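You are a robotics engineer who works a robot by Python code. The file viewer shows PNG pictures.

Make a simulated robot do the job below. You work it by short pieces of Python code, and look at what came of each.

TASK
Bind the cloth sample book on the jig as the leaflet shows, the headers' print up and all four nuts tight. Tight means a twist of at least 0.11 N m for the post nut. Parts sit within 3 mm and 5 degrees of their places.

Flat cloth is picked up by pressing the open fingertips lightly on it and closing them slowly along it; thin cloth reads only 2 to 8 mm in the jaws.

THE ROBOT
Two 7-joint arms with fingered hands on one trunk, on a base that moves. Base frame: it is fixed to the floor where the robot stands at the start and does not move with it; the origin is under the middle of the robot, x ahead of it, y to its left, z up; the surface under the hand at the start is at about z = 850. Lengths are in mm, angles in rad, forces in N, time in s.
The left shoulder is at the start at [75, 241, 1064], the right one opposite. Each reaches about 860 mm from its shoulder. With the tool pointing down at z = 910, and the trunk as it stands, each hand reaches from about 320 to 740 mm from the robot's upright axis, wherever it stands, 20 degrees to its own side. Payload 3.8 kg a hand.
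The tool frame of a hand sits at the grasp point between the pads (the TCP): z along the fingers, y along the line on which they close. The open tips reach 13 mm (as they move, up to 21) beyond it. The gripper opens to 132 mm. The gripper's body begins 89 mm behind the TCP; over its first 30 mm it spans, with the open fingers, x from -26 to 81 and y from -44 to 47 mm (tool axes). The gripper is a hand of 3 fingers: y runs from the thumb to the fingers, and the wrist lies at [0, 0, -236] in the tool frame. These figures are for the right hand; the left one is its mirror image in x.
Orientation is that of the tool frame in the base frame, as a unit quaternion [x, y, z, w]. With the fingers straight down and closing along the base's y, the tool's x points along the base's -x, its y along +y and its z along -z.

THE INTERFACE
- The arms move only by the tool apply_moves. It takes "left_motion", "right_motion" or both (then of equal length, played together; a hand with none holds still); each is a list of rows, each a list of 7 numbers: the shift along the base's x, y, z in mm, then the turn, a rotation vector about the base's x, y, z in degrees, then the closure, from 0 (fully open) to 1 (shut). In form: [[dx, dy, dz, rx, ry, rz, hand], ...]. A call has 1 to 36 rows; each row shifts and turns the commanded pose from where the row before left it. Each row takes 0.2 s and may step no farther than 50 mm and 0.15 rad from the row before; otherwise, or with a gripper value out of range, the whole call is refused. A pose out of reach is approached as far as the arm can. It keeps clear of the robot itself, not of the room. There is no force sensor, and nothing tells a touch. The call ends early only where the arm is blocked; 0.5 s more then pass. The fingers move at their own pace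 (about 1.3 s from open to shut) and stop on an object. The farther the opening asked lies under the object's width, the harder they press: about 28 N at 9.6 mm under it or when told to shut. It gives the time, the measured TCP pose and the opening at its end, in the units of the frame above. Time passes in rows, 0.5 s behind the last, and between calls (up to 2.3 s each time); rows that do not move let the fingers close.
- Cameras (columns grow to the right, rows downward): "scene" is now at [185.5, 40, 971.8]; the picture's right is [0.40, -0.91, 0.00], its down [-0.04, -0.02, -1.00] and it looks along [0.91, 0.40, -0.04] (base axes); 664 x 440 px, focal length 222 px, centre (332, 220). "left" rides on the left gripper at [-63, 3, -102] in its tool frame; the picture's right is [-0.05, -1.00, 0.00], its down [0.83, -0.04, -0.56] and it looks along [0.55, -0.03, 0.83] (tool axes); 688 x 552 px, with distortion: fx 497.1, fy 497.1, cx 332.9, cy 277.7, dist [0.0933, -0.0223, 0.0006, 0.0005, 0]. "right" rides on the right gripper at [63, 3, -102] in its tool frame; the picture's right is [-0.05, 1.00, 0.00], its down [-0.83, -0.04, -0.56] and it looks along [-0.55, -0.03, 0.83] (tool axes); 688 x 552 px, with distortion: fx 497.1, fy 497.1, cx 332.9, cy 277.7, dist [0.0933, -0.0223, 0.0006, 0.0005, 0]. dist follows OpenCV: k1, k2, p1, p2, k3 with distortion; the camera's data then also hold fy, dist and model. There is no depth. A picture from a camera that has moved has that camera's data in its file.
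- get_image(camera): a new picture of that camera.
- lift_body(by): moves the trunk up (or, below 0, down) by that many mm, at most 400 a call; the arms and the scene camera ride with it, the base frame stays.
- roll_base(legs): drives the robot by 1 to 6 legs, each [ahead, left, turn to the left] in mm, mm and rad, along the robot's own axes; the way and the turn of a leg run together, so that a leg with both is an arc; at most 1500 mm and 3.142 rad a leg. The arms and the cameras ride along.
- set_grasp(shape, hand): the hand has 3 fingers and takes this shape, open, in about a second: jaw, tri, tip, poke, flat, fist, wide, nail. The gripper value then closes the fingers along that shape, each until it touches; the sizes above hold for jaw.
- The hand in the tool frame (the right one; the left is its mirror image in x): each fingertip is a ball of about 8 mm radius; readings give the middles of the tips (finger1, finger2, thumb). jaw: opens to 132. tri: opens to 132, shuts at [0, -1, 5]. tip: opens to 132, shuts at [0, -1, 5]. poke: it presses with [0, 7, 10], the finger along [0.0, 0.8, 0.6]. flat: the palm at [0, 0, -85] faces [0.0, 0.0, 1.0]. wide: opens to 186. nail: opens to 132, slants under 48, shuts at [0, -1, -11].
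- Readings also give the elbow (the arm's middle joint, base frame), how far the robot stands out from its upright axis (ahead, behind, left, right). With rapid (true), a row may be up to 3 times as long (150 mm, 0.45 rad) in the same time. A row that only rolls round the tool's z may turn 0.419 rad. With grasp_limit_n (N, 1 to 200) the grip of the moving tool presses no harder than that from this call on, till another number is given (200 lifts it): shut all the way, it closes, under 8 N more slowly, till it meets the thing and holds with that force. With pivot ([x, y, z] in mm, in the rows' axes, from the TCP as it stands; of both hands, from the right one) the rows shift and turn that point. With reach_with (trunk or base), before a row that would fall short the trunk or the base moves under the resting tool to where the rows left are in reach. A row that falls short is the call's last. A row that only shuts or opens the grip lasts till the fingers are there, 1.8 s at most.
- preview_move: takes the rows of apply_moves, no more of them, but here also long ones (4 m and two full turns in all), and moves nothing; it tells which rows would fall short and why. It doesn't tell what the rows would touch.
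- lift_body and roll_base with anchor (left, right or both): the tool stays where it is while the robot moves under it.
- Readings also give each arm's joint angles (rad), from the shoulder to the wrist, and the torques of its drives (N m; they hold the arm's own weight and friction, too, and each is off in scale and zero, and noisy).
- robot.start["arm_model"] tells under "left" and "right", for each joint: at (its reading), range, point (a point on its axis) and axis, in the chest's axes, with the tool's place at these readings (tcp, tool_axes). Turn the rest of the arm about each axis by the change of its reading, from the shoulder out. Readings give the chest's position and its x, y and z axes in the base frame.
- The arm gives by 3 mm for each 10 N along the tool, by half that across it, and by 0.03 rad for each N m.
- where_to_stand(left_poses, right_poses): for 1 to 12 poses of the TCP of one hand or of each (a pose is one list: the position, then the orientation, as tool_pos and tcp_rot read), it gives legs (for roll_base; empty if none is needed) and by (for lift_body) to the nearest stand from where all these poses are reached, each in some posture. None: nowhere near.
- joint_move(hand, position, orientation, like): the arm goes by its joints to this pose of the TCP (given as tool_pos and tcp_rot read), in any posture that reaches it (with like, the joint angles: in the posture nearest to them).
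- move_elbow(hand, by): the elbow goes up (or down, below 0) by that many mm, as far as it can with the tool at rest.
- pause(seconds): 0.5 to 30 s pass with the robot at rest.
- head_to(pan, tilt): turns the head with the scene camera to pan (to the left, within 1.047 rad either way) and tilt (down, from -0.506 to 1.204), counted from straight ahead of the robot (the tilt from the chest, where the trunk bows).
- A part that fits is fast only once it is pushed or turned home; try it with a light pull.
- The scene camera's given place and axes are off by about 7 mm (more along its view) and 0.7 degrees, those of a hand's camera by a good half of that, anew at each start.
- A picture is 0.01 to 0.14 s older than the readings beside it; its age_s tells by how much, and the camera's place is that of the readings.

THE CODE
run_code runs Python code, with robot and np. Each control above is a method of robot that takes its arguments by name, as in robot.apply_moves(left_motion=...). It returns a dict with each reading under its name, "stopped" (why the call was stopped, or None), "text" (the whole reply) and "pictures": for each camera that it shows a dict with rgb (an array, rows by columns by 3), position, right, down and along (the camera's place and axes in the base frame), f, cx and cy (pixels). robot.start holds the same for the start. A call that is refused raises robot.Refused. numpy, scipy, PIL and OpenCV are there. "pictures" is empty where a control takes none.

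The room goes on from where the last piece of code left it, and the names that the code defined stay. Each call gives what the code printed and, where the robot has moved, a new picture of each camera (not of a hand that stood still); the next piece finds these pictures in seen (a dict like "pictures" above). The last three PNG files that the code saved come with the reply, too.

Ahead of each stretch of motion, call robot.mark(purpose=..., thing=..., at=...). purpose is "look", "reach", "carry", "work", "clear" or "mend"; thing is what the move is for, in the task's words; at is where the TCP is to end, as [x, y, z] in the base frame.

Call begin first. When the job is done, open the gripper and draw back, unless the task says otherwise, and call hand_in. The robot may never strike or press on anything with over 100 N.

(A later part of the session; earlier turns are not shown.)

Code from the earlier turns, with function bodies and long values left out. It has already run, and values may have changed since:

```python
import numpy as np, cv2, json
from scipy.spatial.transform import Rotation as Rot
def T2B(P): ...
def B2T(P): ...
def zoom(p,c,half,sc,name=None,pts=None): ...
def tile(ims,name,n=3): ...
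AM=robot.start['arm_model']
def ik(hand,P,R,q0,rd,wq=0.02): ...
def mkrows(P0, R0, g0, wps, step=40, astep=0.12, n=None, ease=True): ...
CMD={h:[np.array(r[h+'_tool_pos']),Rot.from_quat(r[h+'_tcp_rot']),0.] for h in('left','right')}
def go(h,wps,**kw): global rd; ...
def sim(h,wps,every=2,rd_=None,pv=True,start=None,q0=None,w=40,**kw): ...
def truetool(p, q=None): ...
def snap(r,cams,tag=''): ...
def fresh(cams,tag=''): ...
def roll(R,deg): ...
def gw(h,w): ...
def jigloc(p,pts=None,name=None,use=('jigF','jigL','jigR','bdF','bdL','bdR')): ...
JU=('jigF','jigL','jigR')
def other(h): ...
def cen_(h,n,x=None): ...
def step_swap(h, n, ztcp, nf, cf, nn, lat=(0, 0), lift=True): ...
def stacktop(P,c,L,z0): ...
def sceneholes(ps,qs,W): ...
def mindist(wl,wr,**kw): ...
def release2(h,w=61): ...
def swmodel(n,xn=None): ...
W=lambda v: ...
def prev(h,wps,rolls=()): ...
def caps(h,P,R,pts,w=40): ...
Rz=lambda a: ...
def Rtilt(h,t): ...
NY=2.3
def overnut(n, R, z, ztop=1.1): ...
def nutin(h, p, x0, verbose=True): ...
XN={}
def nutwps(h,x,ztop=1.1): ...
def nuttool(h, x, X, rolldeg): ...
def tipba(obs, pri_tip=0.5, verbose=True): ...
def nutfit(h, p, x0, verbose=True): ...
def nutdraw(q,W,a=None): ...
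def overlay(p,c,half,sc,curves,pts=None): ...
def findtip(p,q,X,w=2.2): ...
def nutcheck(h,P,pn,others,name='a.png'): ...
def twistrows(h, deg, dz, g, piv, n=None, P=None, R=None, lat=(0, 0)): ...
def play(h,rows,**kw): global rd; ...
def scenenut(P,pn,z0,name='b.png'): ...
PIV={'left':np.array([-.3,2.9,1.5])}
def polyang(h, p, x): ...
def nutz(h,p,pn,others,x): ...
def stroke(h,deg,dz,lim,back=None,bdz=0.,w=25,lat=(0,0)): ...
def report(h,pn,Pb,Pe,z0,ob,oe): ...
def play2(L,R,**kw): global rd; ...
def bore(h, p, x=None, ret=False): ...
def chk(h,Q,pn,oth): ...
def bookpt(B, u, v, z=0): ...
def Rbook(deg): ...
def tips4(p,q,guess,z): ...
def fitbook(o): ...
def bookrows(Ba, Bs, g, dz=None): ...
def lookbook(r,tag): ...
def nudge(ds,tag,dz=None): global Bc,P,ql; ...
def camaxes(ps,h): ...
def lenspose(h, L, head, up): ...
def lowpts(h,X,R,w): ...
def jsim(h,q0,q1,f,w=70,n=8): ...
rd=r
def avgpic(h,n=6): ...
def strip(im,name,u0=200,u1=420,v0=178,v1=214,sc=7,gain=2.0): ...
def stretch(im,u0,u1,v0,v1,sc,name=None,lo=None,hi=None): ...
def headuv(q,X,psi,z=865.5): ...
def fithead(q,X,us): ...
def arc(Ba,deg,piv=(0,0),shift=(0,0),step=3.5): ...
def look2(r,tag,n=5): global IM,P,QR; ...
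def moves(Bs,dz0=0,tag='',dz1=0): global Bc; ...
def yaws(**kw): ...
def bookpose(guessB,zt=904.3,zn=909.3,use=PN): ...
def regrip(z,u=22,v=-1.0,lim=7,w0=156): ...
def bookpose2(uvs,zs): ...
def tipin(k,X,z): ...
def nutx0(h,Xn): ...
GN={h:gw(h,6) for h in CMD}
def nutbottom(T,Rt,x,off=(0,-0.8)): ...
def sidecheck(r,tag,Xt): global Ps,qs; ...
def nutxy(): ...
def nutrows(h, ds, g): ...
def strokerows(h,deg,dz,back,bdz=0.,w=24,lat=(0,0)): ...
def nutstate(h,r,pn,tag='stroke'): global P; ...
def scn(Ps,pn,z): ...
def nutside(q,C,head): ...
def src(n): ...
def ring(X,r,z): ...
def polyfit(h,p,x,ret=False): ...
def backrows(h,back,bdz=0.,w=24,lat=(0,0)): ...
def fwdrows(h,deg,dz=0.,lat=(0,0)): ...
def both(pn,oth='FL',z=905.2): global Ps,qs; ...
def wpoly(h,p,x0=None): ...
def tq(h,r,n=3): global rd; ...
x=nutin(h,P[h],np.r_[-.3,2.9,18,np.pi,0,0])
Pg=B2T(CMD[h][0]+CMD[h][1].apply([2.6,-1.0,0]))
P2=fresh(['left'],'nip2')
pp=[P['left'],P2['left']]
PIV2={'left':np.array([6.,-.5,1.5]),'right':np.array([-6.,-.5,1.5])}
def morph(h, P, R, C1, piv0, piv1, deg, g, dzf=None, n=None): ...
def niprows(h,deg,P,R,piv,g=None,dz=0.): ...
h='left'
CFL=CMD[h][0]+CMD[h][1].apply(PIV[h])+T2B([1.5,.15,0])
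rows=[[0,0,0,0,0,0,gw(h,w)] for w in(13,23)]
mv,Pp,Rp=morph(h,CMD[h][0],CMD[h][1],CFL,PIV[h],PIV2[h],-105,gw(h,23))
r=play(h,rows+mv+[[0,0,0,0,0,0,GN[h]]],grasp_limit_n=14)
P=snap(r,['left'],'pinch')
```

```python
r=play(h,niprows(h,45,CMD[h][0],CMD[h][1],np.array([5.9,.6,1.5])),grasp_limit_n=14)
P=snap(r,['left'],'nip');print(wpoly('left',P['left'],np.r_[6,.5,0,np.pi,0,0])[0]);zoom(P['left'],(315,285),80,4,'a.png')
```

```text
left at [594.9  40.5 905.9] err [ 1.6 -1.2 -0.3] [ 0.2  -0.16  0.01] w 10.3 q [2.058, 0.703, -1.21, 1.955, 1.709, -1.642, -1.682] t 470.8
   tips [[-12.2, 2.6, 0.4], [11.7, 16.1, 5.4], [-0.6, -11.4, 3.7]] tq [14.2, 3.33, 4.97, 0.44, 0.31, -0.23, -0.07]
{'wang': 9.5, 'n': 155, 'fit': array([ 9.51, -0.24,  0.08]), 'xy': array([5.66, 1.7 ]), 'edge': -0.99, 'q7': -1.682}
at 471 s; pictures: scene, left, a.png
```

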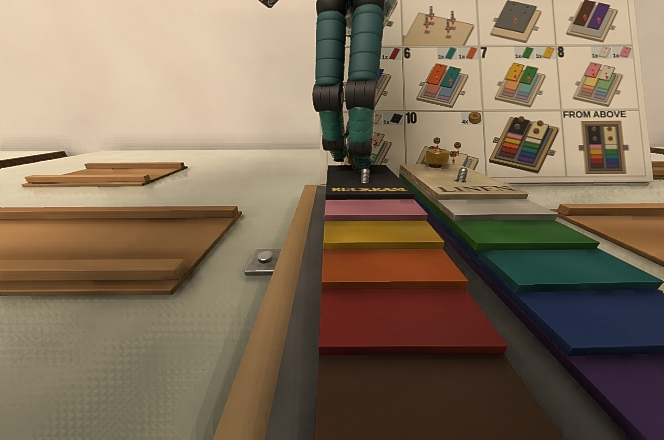

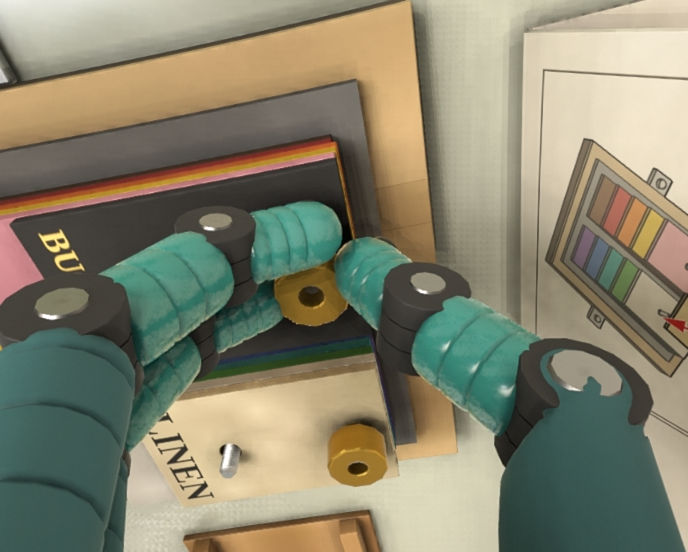

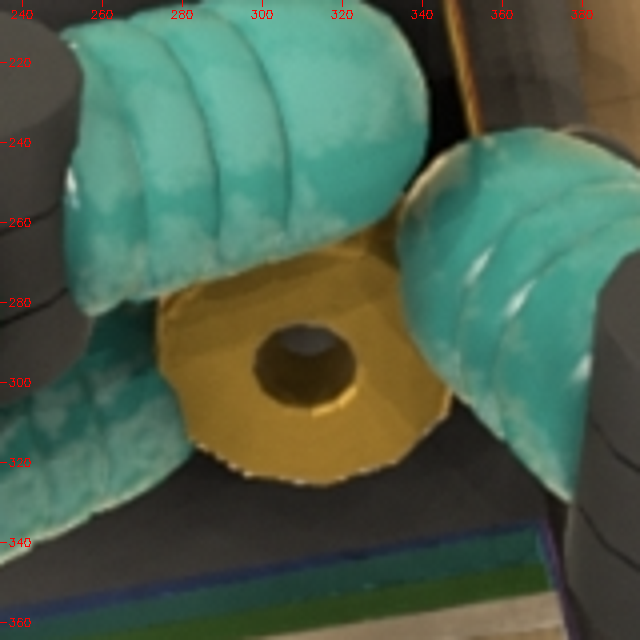

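```python
pv=np.array([5.7,1.2,1.5]);rows,_,_=twistrows(h,15,0,GN[h],pv,n=1);print(rows)
r=play(h,rows,grasp_limit_n=14)
P=snap(r,['left'],'nip');print(wpoly('left',P['left'],np.r_[6,.5,0,np.pi,0,0])[0]);zoom(P['left'],(315,285),80,4,'a.png')
```

```text
[[1.492870338633793, -0.2891566704245747, 0.0, 0.0, 0.0, -15.0, 0.967741935483871]]
left at [596.2  42.  906. ] err [ 1.6  1.2 -0.2] [ 0.07 -0.22  0.41] w 9.0 q [2.042, 0.698, -1.192, 1.951, 1.698, -1.656, -1.939] t 471.5
   tips [[-11.8, 3.1, 1.8], [11.8, 16.5, 5.1], [-0.3, -13.3, 3.8]] tq [14.23, 2.64, 5.02, 0.39, 0.3, 0.2, -0.19]
{'wang': 2.8, 'n': 195, 'fit': array([ 9.33, -0.15,  0.18]), 'xy': array([5.93, 1.37]), 'edge': -1.02, 'q7': -1.939}
at 471 s; pictures: scene, left, a.png
```

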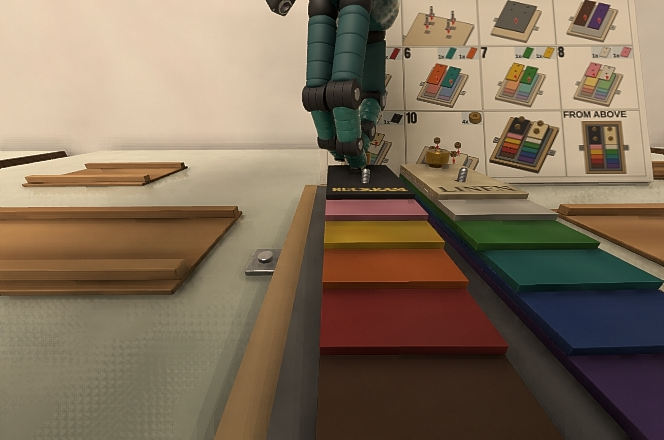

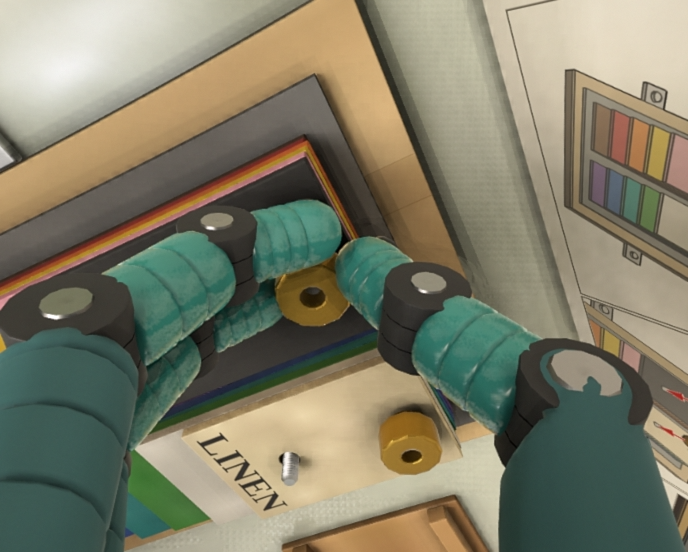

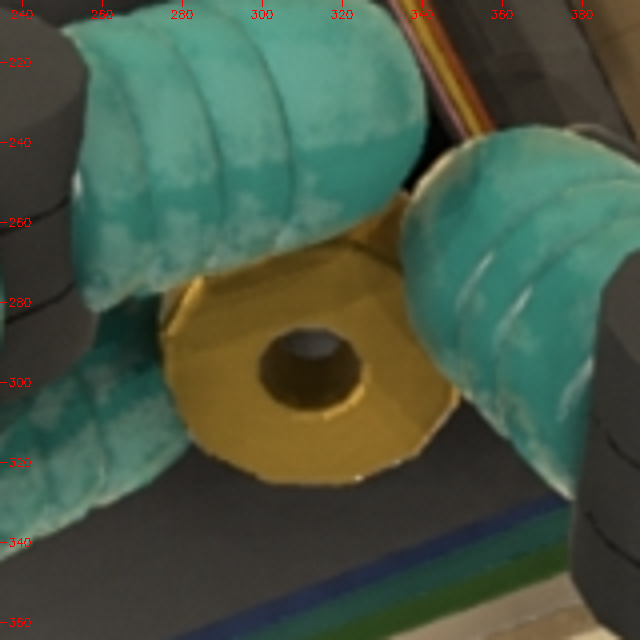

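```python
rows,_,_=twistrows(h,15,0,GN[h],pv,n=1)
r=play(h,rows,grasp_limit_n=14)
P=snap(r,['left'],'nip');print(wpoly('left',P['left'],np.r_[6,.5,0,np.pi,0,0])[0]);zoom(P['left'],(315,285),80,4,'a.png')
```

```text
left at [598.5  42.5 906.7] err [2.9 2.9 0.5] [ 0.38 -0.16  0.38] w 9.9 q [2.032, 0.689, -1.178, 1.941, 1.688, -1.676, -2.204] t 472.1
   tips [[-12.4, 4.0, 1.9], [12.9, 15.3, 4.9], [-0.3, -13.3, 3.8]] tq [14.6, 1.05, 5.34, 1.07, 0.76, 1.32, -0.15]
{'wang': 1.7, 'n': 148, 'fit': array([ 9.3 , -0.03,  0.23]), 'xy': array([8.44, 0.57]), 'edge': -1.05, 'q7': -2.204}
at 472 s; pictures: scene, left, a.png
```

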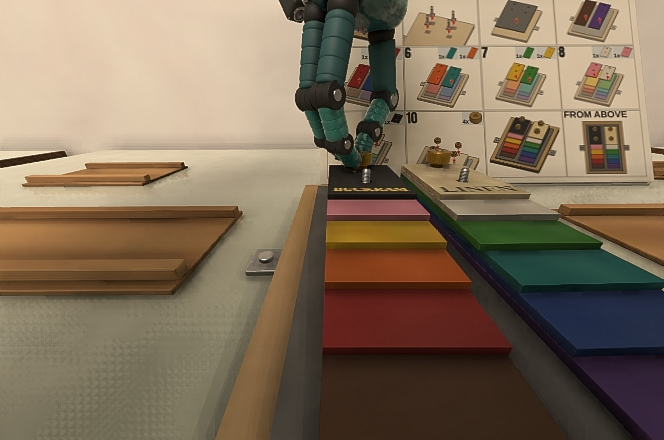

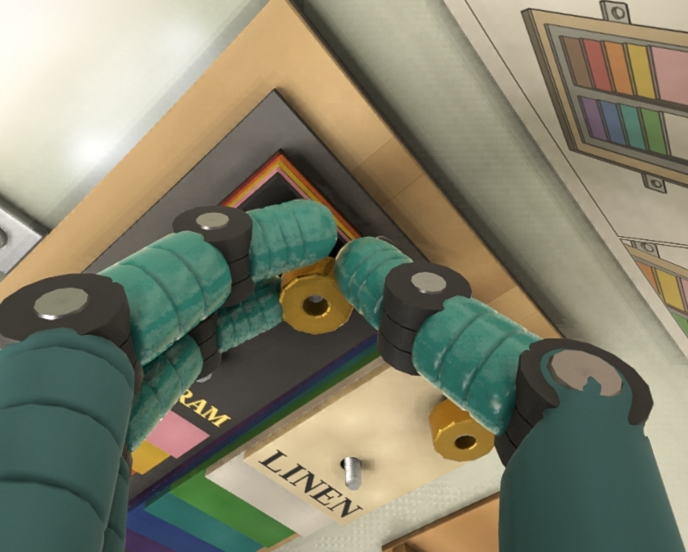

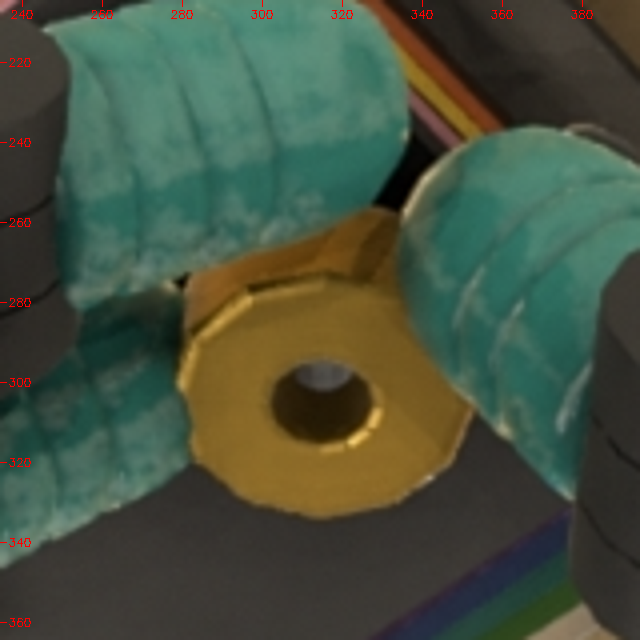

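```python
h='left';Pc=B2T(CMD[h][0]);Rc=CMD[h][1];print('pivot now',B2T(CMD[h][0]+Rc.apply(pv)))
Rn=roll(Rc,-75);CFR=T2B([591.6,-34.2,904.6]);Pn=B2T(CFR-Rn.apply([6,0,1.5]))
rows=[[0,0,0,0,0,0,gw(h,w)] for w in(17,25)]+[[0,0,0,0,0,0,gw(h,26)]]
mv,Pp,Rp=mkrows(CMD[h][0],Rc,gw(h,26),[(Pc+[0,0,13],None,None,9),(np.r_[.75*Pc[:2]+.25*Pn[:2],926],roll(Rc,-20),None,20),(np.r_[.1*Pc[:2]+.9*Pn[:2],925],roll(Rc,-66),None,25),(np.r_[Pn[:2],918],Rn,None,9),(Pn,None,None,7)])
print(len(mv),Pn,B2T(Pp).round(1))
robot.mark(purpose="reach",thing="nut on far right post (nip tight)",at=[float(v) for v in T2B(Pn)])
r=play(h,rows+mv)
P=snap(r,['left'],'atFR');print(wpoly('left',P['left'],np.r_[6,.5,0,np.pi,0,0])[0]);both('FR');q=jigloc(P[h],None,None,JU);T,Rt=truetool(P[h],q);print(B2T(T))
```

```text
pivot now [590.69551422  36.48297134 904.7       ]
16 [588.59546664 -29.00646755 906.1       ] [[595.6  39.7 906.2]
 [595.6  39.7 911.4]
 [595.6  39.7 919. ]
 [595.3  37.  922.4]
 [594.6  30.5 924.9]
 [593.9  23.4 926. ]
 [593.3  17.4 926. ]
 [592.7  11.  926. ]
 [592.    4.5 925.9]
 [591.3  -2.1 925.8]
 [590.7  -8.6 925.6]
 [590.  -14.8 925.4]
 [589.5 -20.6 925.1]
 [588.8 -26.6 922.3]
 [588.6 -29.  916.2]
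 [588.6 -29.  909.7]
 [588.6 -29.  906.1]]
left at [587.4 -29.2 907. ] err [-1.2 -0.2  0.9] [0.31 0.18 0.1 ] w 25.4 q [2.157, 0.501, -1.276, 1.759, 1.728, -1.599, -0.874] t 477.0
   tips [[-11.3, 21.6, 4.2], [12.2, 21.2, 5.1], [0.0, -22.5, 4.2]] tq [13.92, 4.28, 4.67, -0.35, 0.03, -0.17, -0.06]
{'wang': 0.4, 'n': 39, 'fit': array([ 8.85,  0.35, -0.28]), 'xy': array([ 4.5 , -0.08]), 'edge': -1.23, 'q7': -0.874}
loc left 0 pts 2 lines d [-0.24 -0.13  0.02 -0.   -0.01  0.02] res [-0.  -0.  -0.1  0.1]
[('jigF', 46), ('jigR', 15)]
[587.85205176 -29.72218305 906.50150902]
at 477 s; pictures: scene, left, b.png
```

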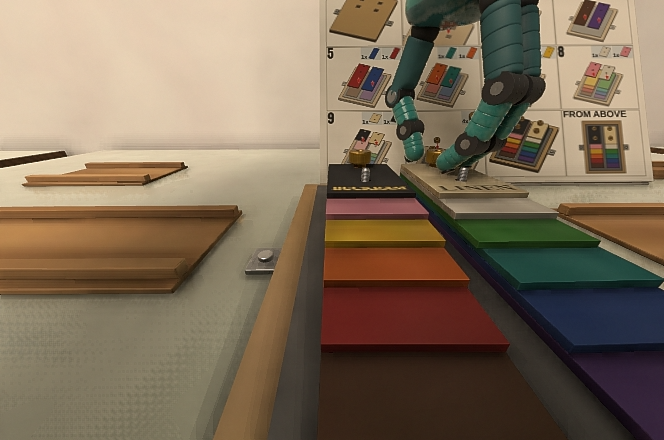

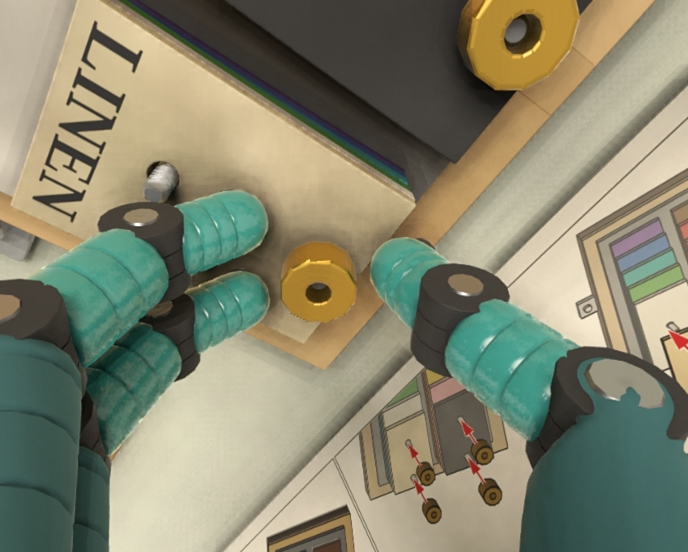

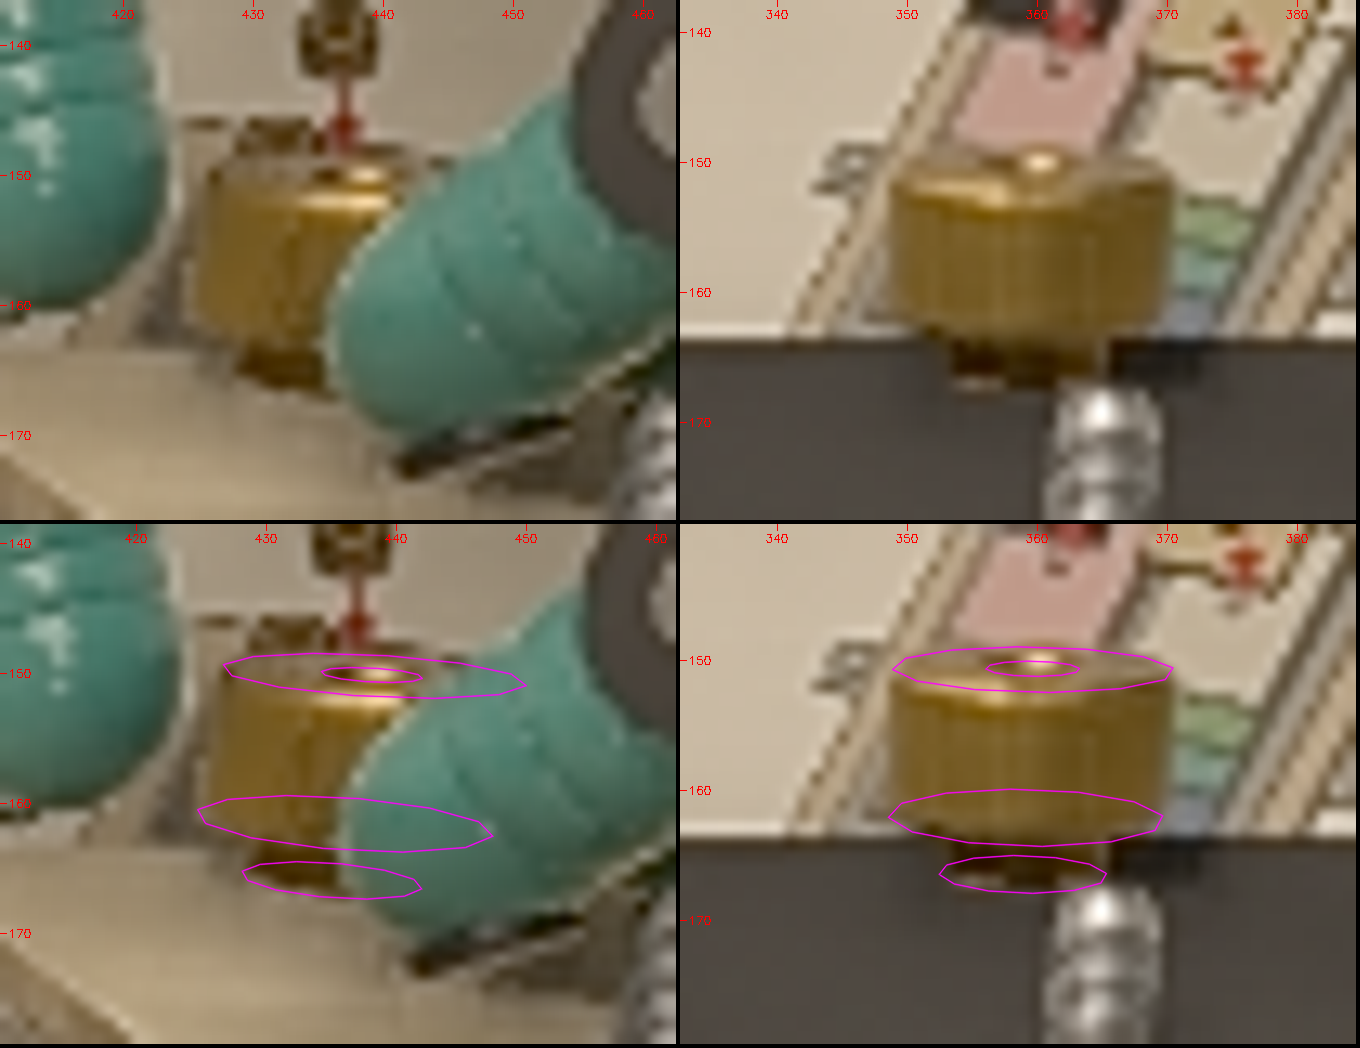

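```python
robot.mark(purpose="work",thing="nut on far right post (nip tight and measure the twist)",at=[float(v) for v in CMD[h][0]])
pv=np.array([5.6,0.4,1.5]);Z=[0,0,0,0,0,0,GN[h]]
r=play(h,[Z,Z,Z]+niprows(h,45,CMD[h][0],CMD[h][1],pv,dz=-.2),grasp_limit_n=14)
P=snap(r,['left'],'nip');print(wpoly('left',P['left'],np.r_[6,.5,0,np.pi,0,0])[0]);zoom(P['left'],(315,285),80,4,'a.png')
```

```text
left at [594.  -29.1 905.5] err [ 1.1 -0.3 -0.4] [ 0.41 -0.31  0.17] w 8.5 q [2.122, 0.49, -1.244, 1.749, 1.691, -1.632, -1.665] t 479.3
   tips [[-12.5, 2.0, 1.3], [12.1, 12.2, 5.2], [-0.3, -10.0, 3.2]] tq [14.83, 1.87, 4.99, 0.32, 0.62, -0.05, -0.18]
{'wang': 28.7, 'n': 104, 'fit': array([ 9.22, -0.07, -0.11]), 'xy': array([5.4 , 1.72]), 'edge': -1.26, 'q7': -1.665}
at 479 s; pictures: scene, left, a.png
```

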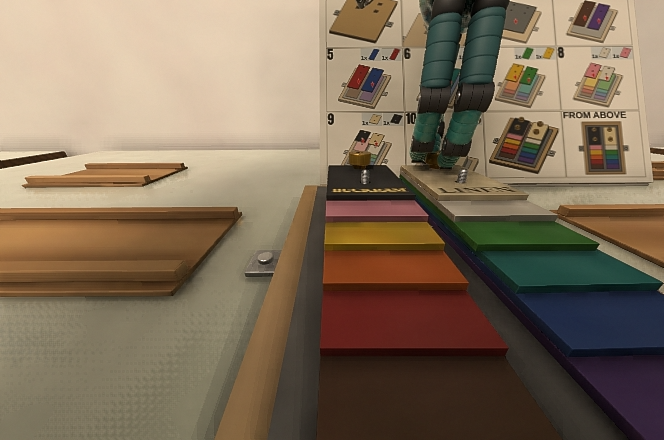

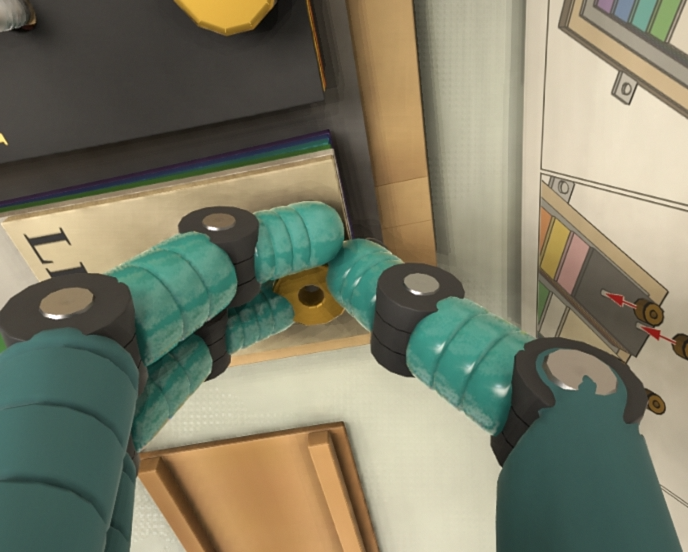

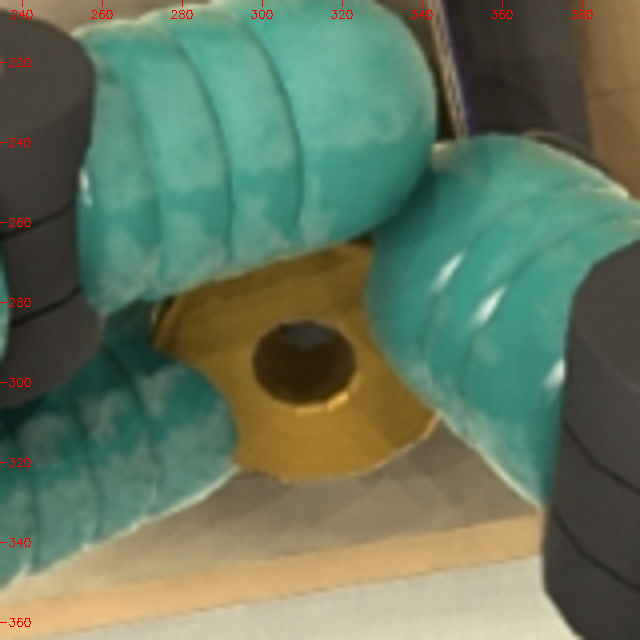

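```python
pv=np.array([5.5,1.3,1.5]);rows,_,_=twistrows(h,15,0,GN[h],pv,n=1)
r=play(h,rows,grasp_limit_n=14)
P=snap(r,['left'],'nip');print(wpoly('left',P['left'],np.r_[6,.5,0,np.pi,0,0])[0]);zoom(P['left'],(315,285),80,4,'a.png')
Pr=snap(r,['right'],'round');pr=Pr['right']
for z in(-.5,0.2,1.2):
    xx=nutin('right',pr,np.r_[-.6*z,NY,z,np.pi,0,0]);print(z,polyfit('right',pr,xx))
print(B2T(r['right_tool_pos']),B2T(CMD['right'][0]),r['right_joint angles'])
```

```text
left at [593.9 -31.2 906.6] err [-0.2 -1.6  0.7] [-0.04 -0.25  0.09] w 8.7 q [2.108, 0.487, -1.229, 1.747, 1.677, -1.641, -1.929] t 480.0
   tips [[-11.4, 5.5, 4.1], [12.1, 12.2, 5.2], [0.3, -10.9, 2.9]] tq [13.75, 3.38, 4.81, 0.2, 0.26, -0.36, -0.06]
{'wang': 27.6, 'n': 127, 'fit': array([ 9.23, -0.18, -0.22]), 'xy': array([4.09, 1.51]), 'edge': -1.32, 'q7': -1.929}
right nut in tool [ 1.77  1.67 -0.5 ] r 3.12 e 0.1
-0.5 (np.float64(21.7), 240, array([ 9.36, -0.04,  0.16]), np.float64(0.106))
right nut in tool [1.36 1.67 0.2 ] r 3.14 e 0.1
0.2 (np.float64(21.9), 240, array([ 9.42, -0.04,  0.16]), np.float64(0.109))
right nut in tool [0.77 1.66 1.2 ] r 3.17 e 0.1
1.2 (np.float64(22.0), 240, array([ 9.51, -0.04,  0.17]), np.float64(0.108))
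[ 509.73569916 -333.20037065  867.9       ] [ 508.50439929 -331.91339169  866.3       ] [1.03, 2.274, -0.794, 2.409, -1.225, 1.049, 2.431]
at 480 s; pictures: scene, left, a.png
```

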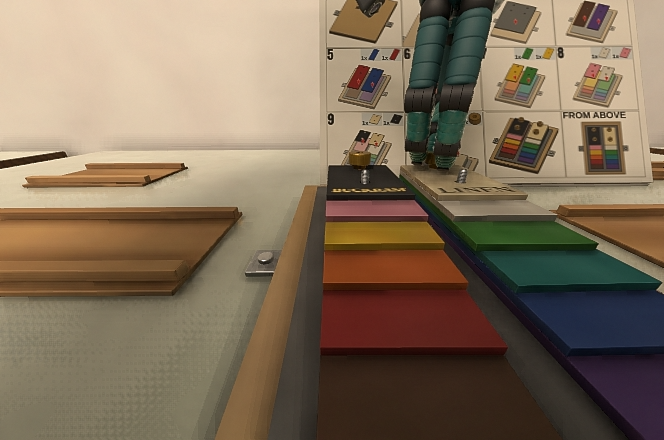

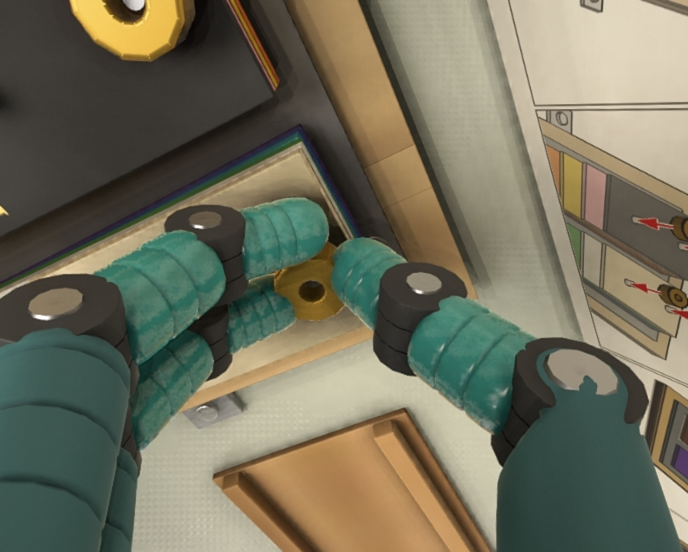

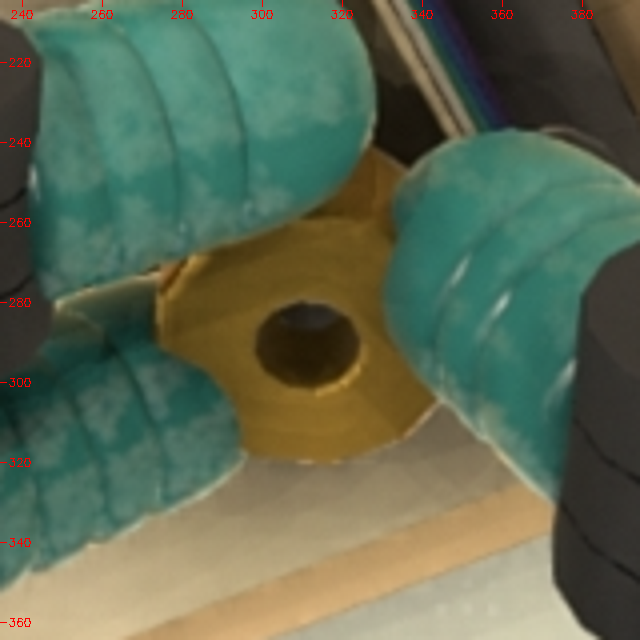

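```python
pv=np.array([5.5,1.2,1.5]);g4=gw(h,2.5);Z=[0,0,0,0,0,0,g4]
rows,_,_=twistrows(h,25,0,g4,pv,n=2)
r=play(h,[Z,Z]+rows,grasp_limit_n=20)
P=snap(r,['left'],'nip');print(wpoly('left',P['left'],np.r_[5,.5,0,np.pi,0,0])[0]);zoom(P['left'],(315,285),80,4,'a.png')
```

```text
left at [596.2 -32.3 905.6] err [ 0.7 -0.7 -0.3] [-0.11 -0.01  0.24] w 6.4 q [2.112, 0.483, -1.225, 1.731, 1.679, -1.644, -2.372] t 481.3
   tips [[-11.3, -2.4, -1.2], [11.8, 12.9, 5.0], [0.8, -6.6, 2.9]] tq [13.6, 2.92, 4.13, 1.07, 0.84, -0.82, -0.17]
{'wang': 20.4, 'n': 57, 'fit': array([ 9.25,  0.54, -0.04]), 'xy': array([5.48, 2.9 ]), 'edge': -0.75, 'q7': -2.372}
at 481 s; pictures: scene, left, a.png
```

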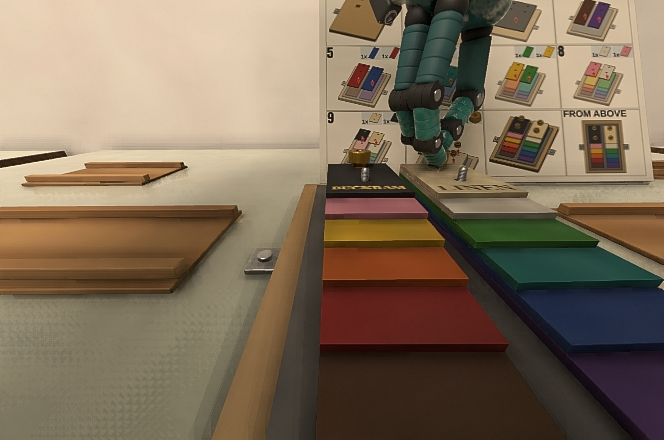

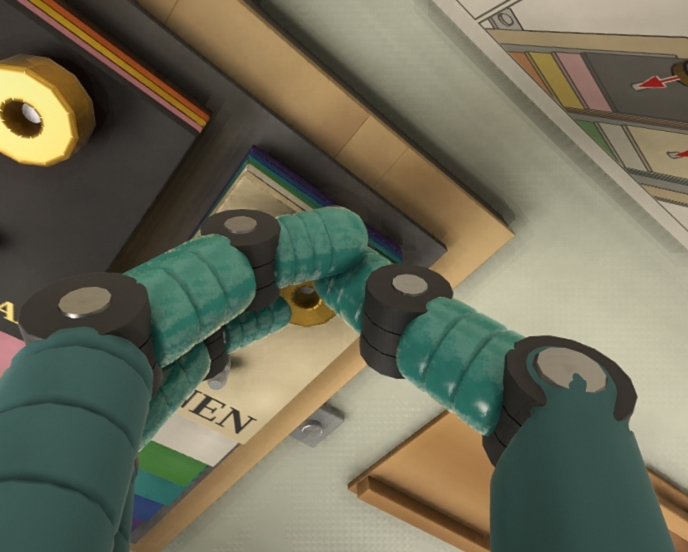

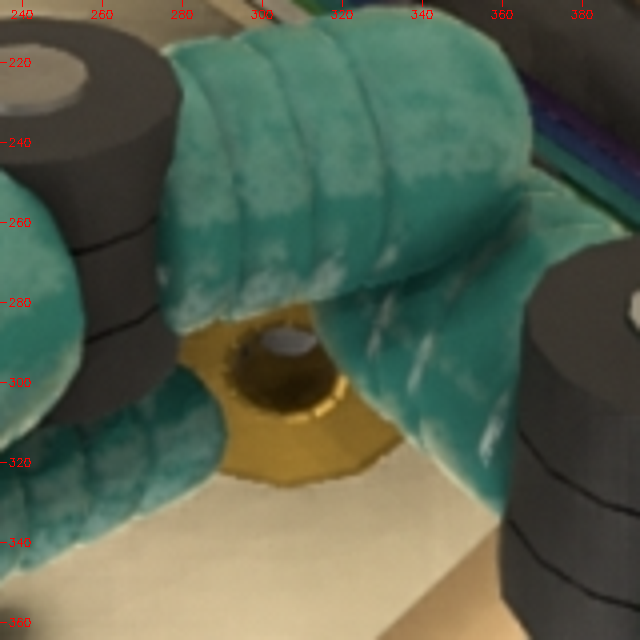

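```python
robot.mark(purpose="clear",thing="nut on far right post (let go); other hand grips the next nut",at=[float(v) for v in CMD['left'][0]])
L=[[0,0,0,0,0,0,gw('left',w)] for w in(9,14,20,26,26)]
R=[[0,0,0,0,0,0,gw('right',18)]]+[[0,0,0,0,0,0,GN['right']]]*2
r=play2(L,R,grasp_limit_n=12)
P=snap(r,['left','right'],'relFR');print(wpoly('left',P['left'],np.r_[5,.5,0,np.pi,0,0])[0]);both('FR')
xx=nutin('right',P['right'],np.r_[0,2.9,.5,np.pi,0,0]);zoom(P['right'],(345,255),80,4,'a.png')
```

```text
left at [596.  -31.9 905.3] err [ 0.5 -0.3 -0.6] [ 0.11  0.01 -0.12] w 29.8 q [2.112, 0.483, -1.225, 1.733, 1.682, -1.649, -2.377] t 483.6
   tips [[-11.9, 20.1, 5.2], [11.5, 27.7, 5.6], [-0.2, -22.4, 3.9]] tq [-0.23, 0.2, -0.02]
right at [ 510.  -332.   867.5] err [ 1.5 -0.1  1.2] [ 0.08  0.22 -0.07] w 8.8 q [1.033, 2.278, -0.796, 2.41, -1.223, 1.047, 2.429] t 483.6
   tips [[12.3, 6.7, 3.8], [-11.7, 8.5, 2.9], [-0.2, -8.1, 0.4]] tq [0.05, 0.01, -0.23]
{'wang': 27.8, 'n': 141, 'fit': array([ 9.27, -0.05,  0.07]), 'xy': array([5.02, 0.55]), 'edge': -1.32, 'q7': -2.377}
right nut in tool [-0.32  4.79  0.5 ] r 3.12 e 0.36
at 484 s; pictures: scene, right, left, b.png, a.png
```

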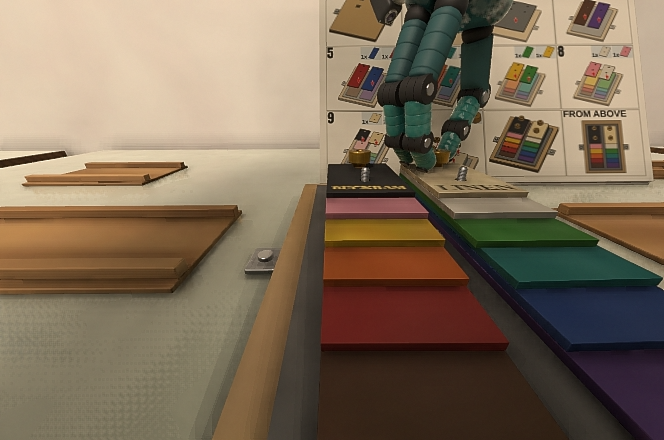

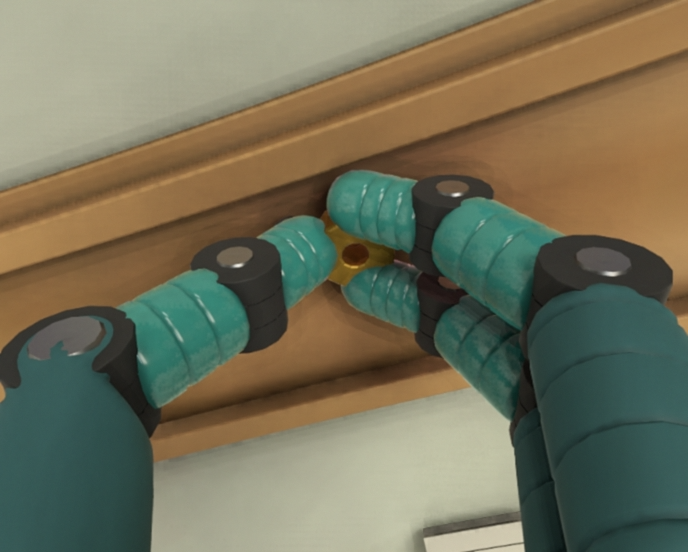

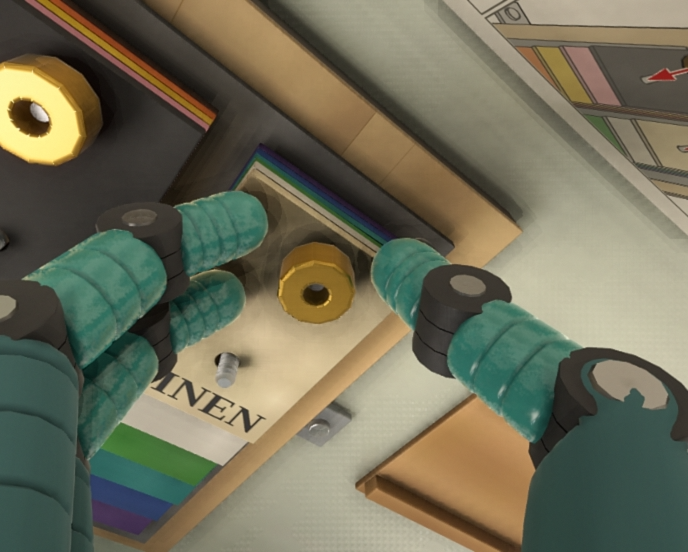

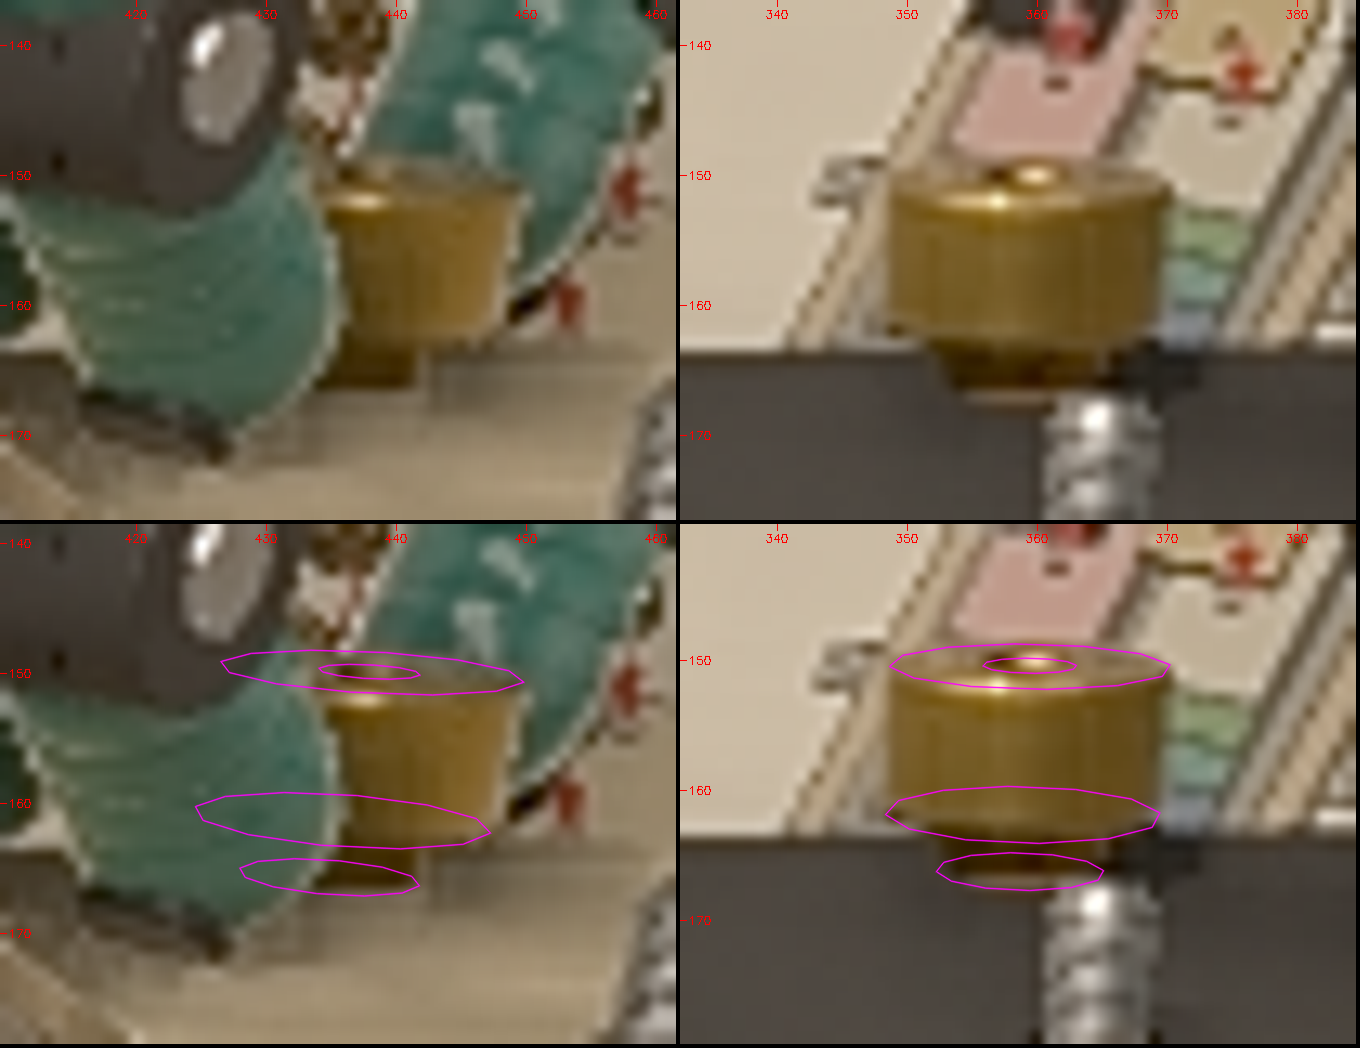

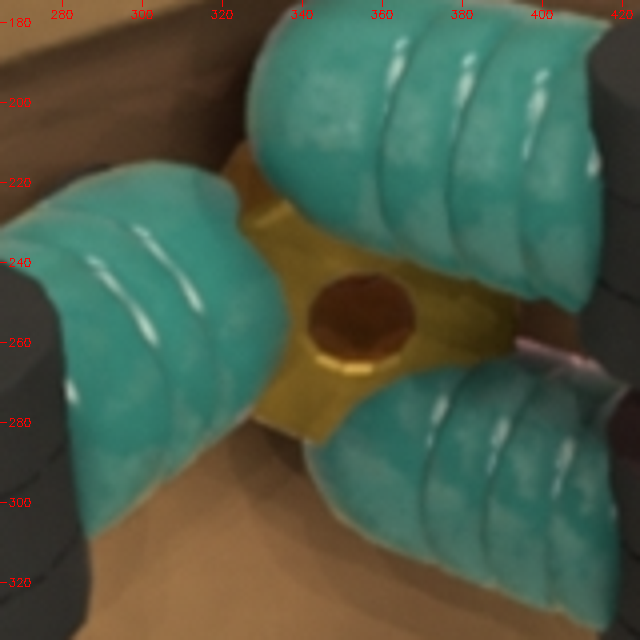

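```python
Pc=B2T(CMD['left'][0]);Rc=CMD['left'][1]
wl=[(Pc+[0,0,14],None,None,9),(Pc+[0,4,36],None,None,18),(np.array([570,90,975.]),roll(Rc,-20),None,40),(np.array([500,390,990.]),roll(Rc,-65),None,45)]
_=sim('left',wl)
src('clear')
# right hand at NL for the whole roll range
Rr=CMD['right'][1];q=np.array(rd['right_joint angles'])
for P_,dg in(([508,-332,890],0),([530,-200,940],-90),([546,-60,940],-200),([546,36,935],-255),([546,36,906],-255),([546,36,906],-100),([546,36,906],60)):
    R_=roll(Rr,dg);q[6]=np.clip(2.43+np.radians(dg)+.3,-2.8,2.8);q,e,ea,pts=ik('right',T2B(P_),R_,q,rd);print(P_,dg,q.round(2),round(e,1),round(ea,1),'elb',pts[3].round(),'wr',pts[5].round())
print(AM['right']['range'])
```

```text
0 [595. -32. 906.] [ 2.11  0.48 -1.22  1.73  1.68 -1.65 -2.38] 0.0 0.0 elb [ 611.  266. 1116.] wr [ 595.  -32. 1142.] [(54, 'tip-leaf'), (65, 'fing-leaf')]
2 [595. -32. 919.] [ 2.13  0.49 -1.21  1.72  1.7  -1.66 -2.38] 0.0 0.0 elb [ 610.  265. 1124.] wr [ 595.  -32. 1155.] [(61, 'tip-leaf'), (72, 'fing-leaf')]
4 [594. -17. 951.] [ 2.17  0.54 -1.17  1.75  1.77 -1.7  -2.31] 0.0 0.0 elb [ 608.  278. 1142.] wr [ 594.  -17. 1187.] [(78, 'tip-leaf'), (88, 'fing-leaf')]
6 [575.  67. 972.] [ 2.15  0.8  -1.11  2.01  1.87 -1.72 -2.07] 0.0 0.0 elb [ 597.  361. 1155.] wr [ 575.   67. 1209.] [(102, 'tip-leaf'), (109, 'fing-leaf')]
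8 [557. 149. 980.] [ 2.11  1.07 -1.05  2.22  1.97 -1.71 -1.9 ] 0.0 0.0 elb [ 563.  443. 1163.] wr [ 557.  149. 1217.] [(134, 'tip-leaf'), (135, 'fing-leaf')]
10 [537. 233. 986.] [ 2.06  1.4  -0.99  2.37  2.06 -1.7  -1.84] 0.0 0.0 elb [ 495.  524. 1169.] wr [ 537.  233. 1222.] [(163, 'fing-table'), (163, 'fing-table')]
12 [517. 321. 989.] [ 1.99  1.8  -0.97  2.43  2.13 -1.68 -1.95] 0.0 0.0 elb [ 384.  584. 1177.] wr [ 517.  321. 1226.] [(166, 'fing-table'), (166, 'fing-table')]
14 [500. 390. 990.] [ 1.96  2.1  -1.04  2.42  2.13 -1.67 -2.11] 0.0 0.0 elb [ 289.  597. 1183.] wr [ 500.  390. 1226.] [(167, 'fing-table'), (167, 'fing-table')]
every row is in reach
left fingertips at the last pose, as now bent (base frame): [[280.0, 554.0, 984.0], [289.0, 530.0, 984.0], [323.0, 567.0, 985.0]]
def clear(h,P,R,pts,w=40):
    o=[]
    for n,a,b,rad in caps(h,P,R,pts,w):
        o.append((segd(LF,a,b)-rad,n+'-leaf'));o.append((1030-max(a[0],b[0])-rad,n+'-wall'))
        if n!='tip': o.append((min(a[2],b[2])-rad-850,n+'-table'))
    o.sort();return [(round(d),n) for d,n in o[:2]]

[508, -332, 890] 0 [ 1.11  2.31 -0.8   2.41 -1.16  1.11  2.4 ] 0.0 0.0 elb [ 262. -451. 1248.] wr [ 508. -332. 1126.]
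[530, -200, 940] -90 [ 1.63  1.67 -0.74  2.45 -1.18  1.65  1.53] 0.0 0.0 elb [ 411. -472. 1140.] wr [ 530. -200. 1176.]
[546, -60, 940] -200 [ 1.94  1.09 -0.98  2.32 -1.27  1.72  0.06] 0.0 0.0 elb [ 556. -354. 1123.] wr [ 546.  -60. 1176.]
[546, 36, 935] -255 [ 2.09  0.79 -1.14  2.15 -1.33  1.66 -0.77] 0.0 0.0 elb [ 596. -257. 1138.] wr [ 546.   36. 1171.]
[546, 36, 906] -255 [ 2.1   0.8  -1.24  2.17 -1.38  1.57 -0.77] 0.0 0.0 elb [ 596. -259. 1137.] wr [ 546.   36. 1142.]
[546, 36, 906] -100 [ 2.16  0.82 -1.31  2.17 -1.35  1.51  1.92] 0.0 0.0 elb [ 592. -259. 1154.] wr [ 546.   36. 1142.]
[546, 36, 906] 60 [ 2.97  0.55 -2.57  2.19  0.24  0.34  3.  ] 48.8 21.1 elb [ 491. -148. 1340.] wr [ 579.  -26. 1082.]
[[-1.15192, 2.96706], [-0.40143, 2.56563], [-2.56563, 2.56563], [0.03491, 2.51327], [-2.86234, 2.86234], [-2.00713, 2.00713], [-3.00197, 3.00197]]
at 484 s; pictures: scene
```

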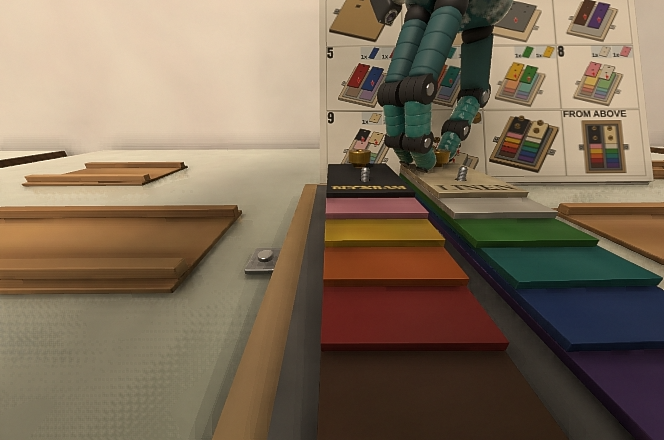

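```python
wl[-1]=(np.array([530,390,985.]),roll(Rc,-65),None,45)
robot.mark(purpose="clear",thing="nut on far right post (draw back)",at=[float(v) for v in T2B(wl[-1][0])])
r=go('left',wl)
P=snap(r,['right'],'held');print(r['right_grip_width'],r['right_fingertips'],B2T(r['right_tool_pos']))
xx=nutin('right',P['right'],np.r_[0,3.9,.5,np.pi,0,0]);zoom(P['right'],(345,255),80,4,'a.png');both('FR')
```

```text
left at [531.4 389.6 982.8] err [ 1.4 -0.4 -2.2] [ 0.16 -0.02 -0.14] w 27.2 q [1.82, 2.016, -0.946, 2.344, 2.077, -1.649, -2.11] t 486.9
6.2 [[12.0, 9.7, 3.7], [-11.8, 10.4, 5.2], [-0.7, -11.7, 2.6]] [ 510.9562309  -333.40112494  868.3       ]
right nut in tool [0.38 4.41 0.5 ] r 3.1 e 0.12
at 487 s; pictures: scene, left, a.png, b.png
```

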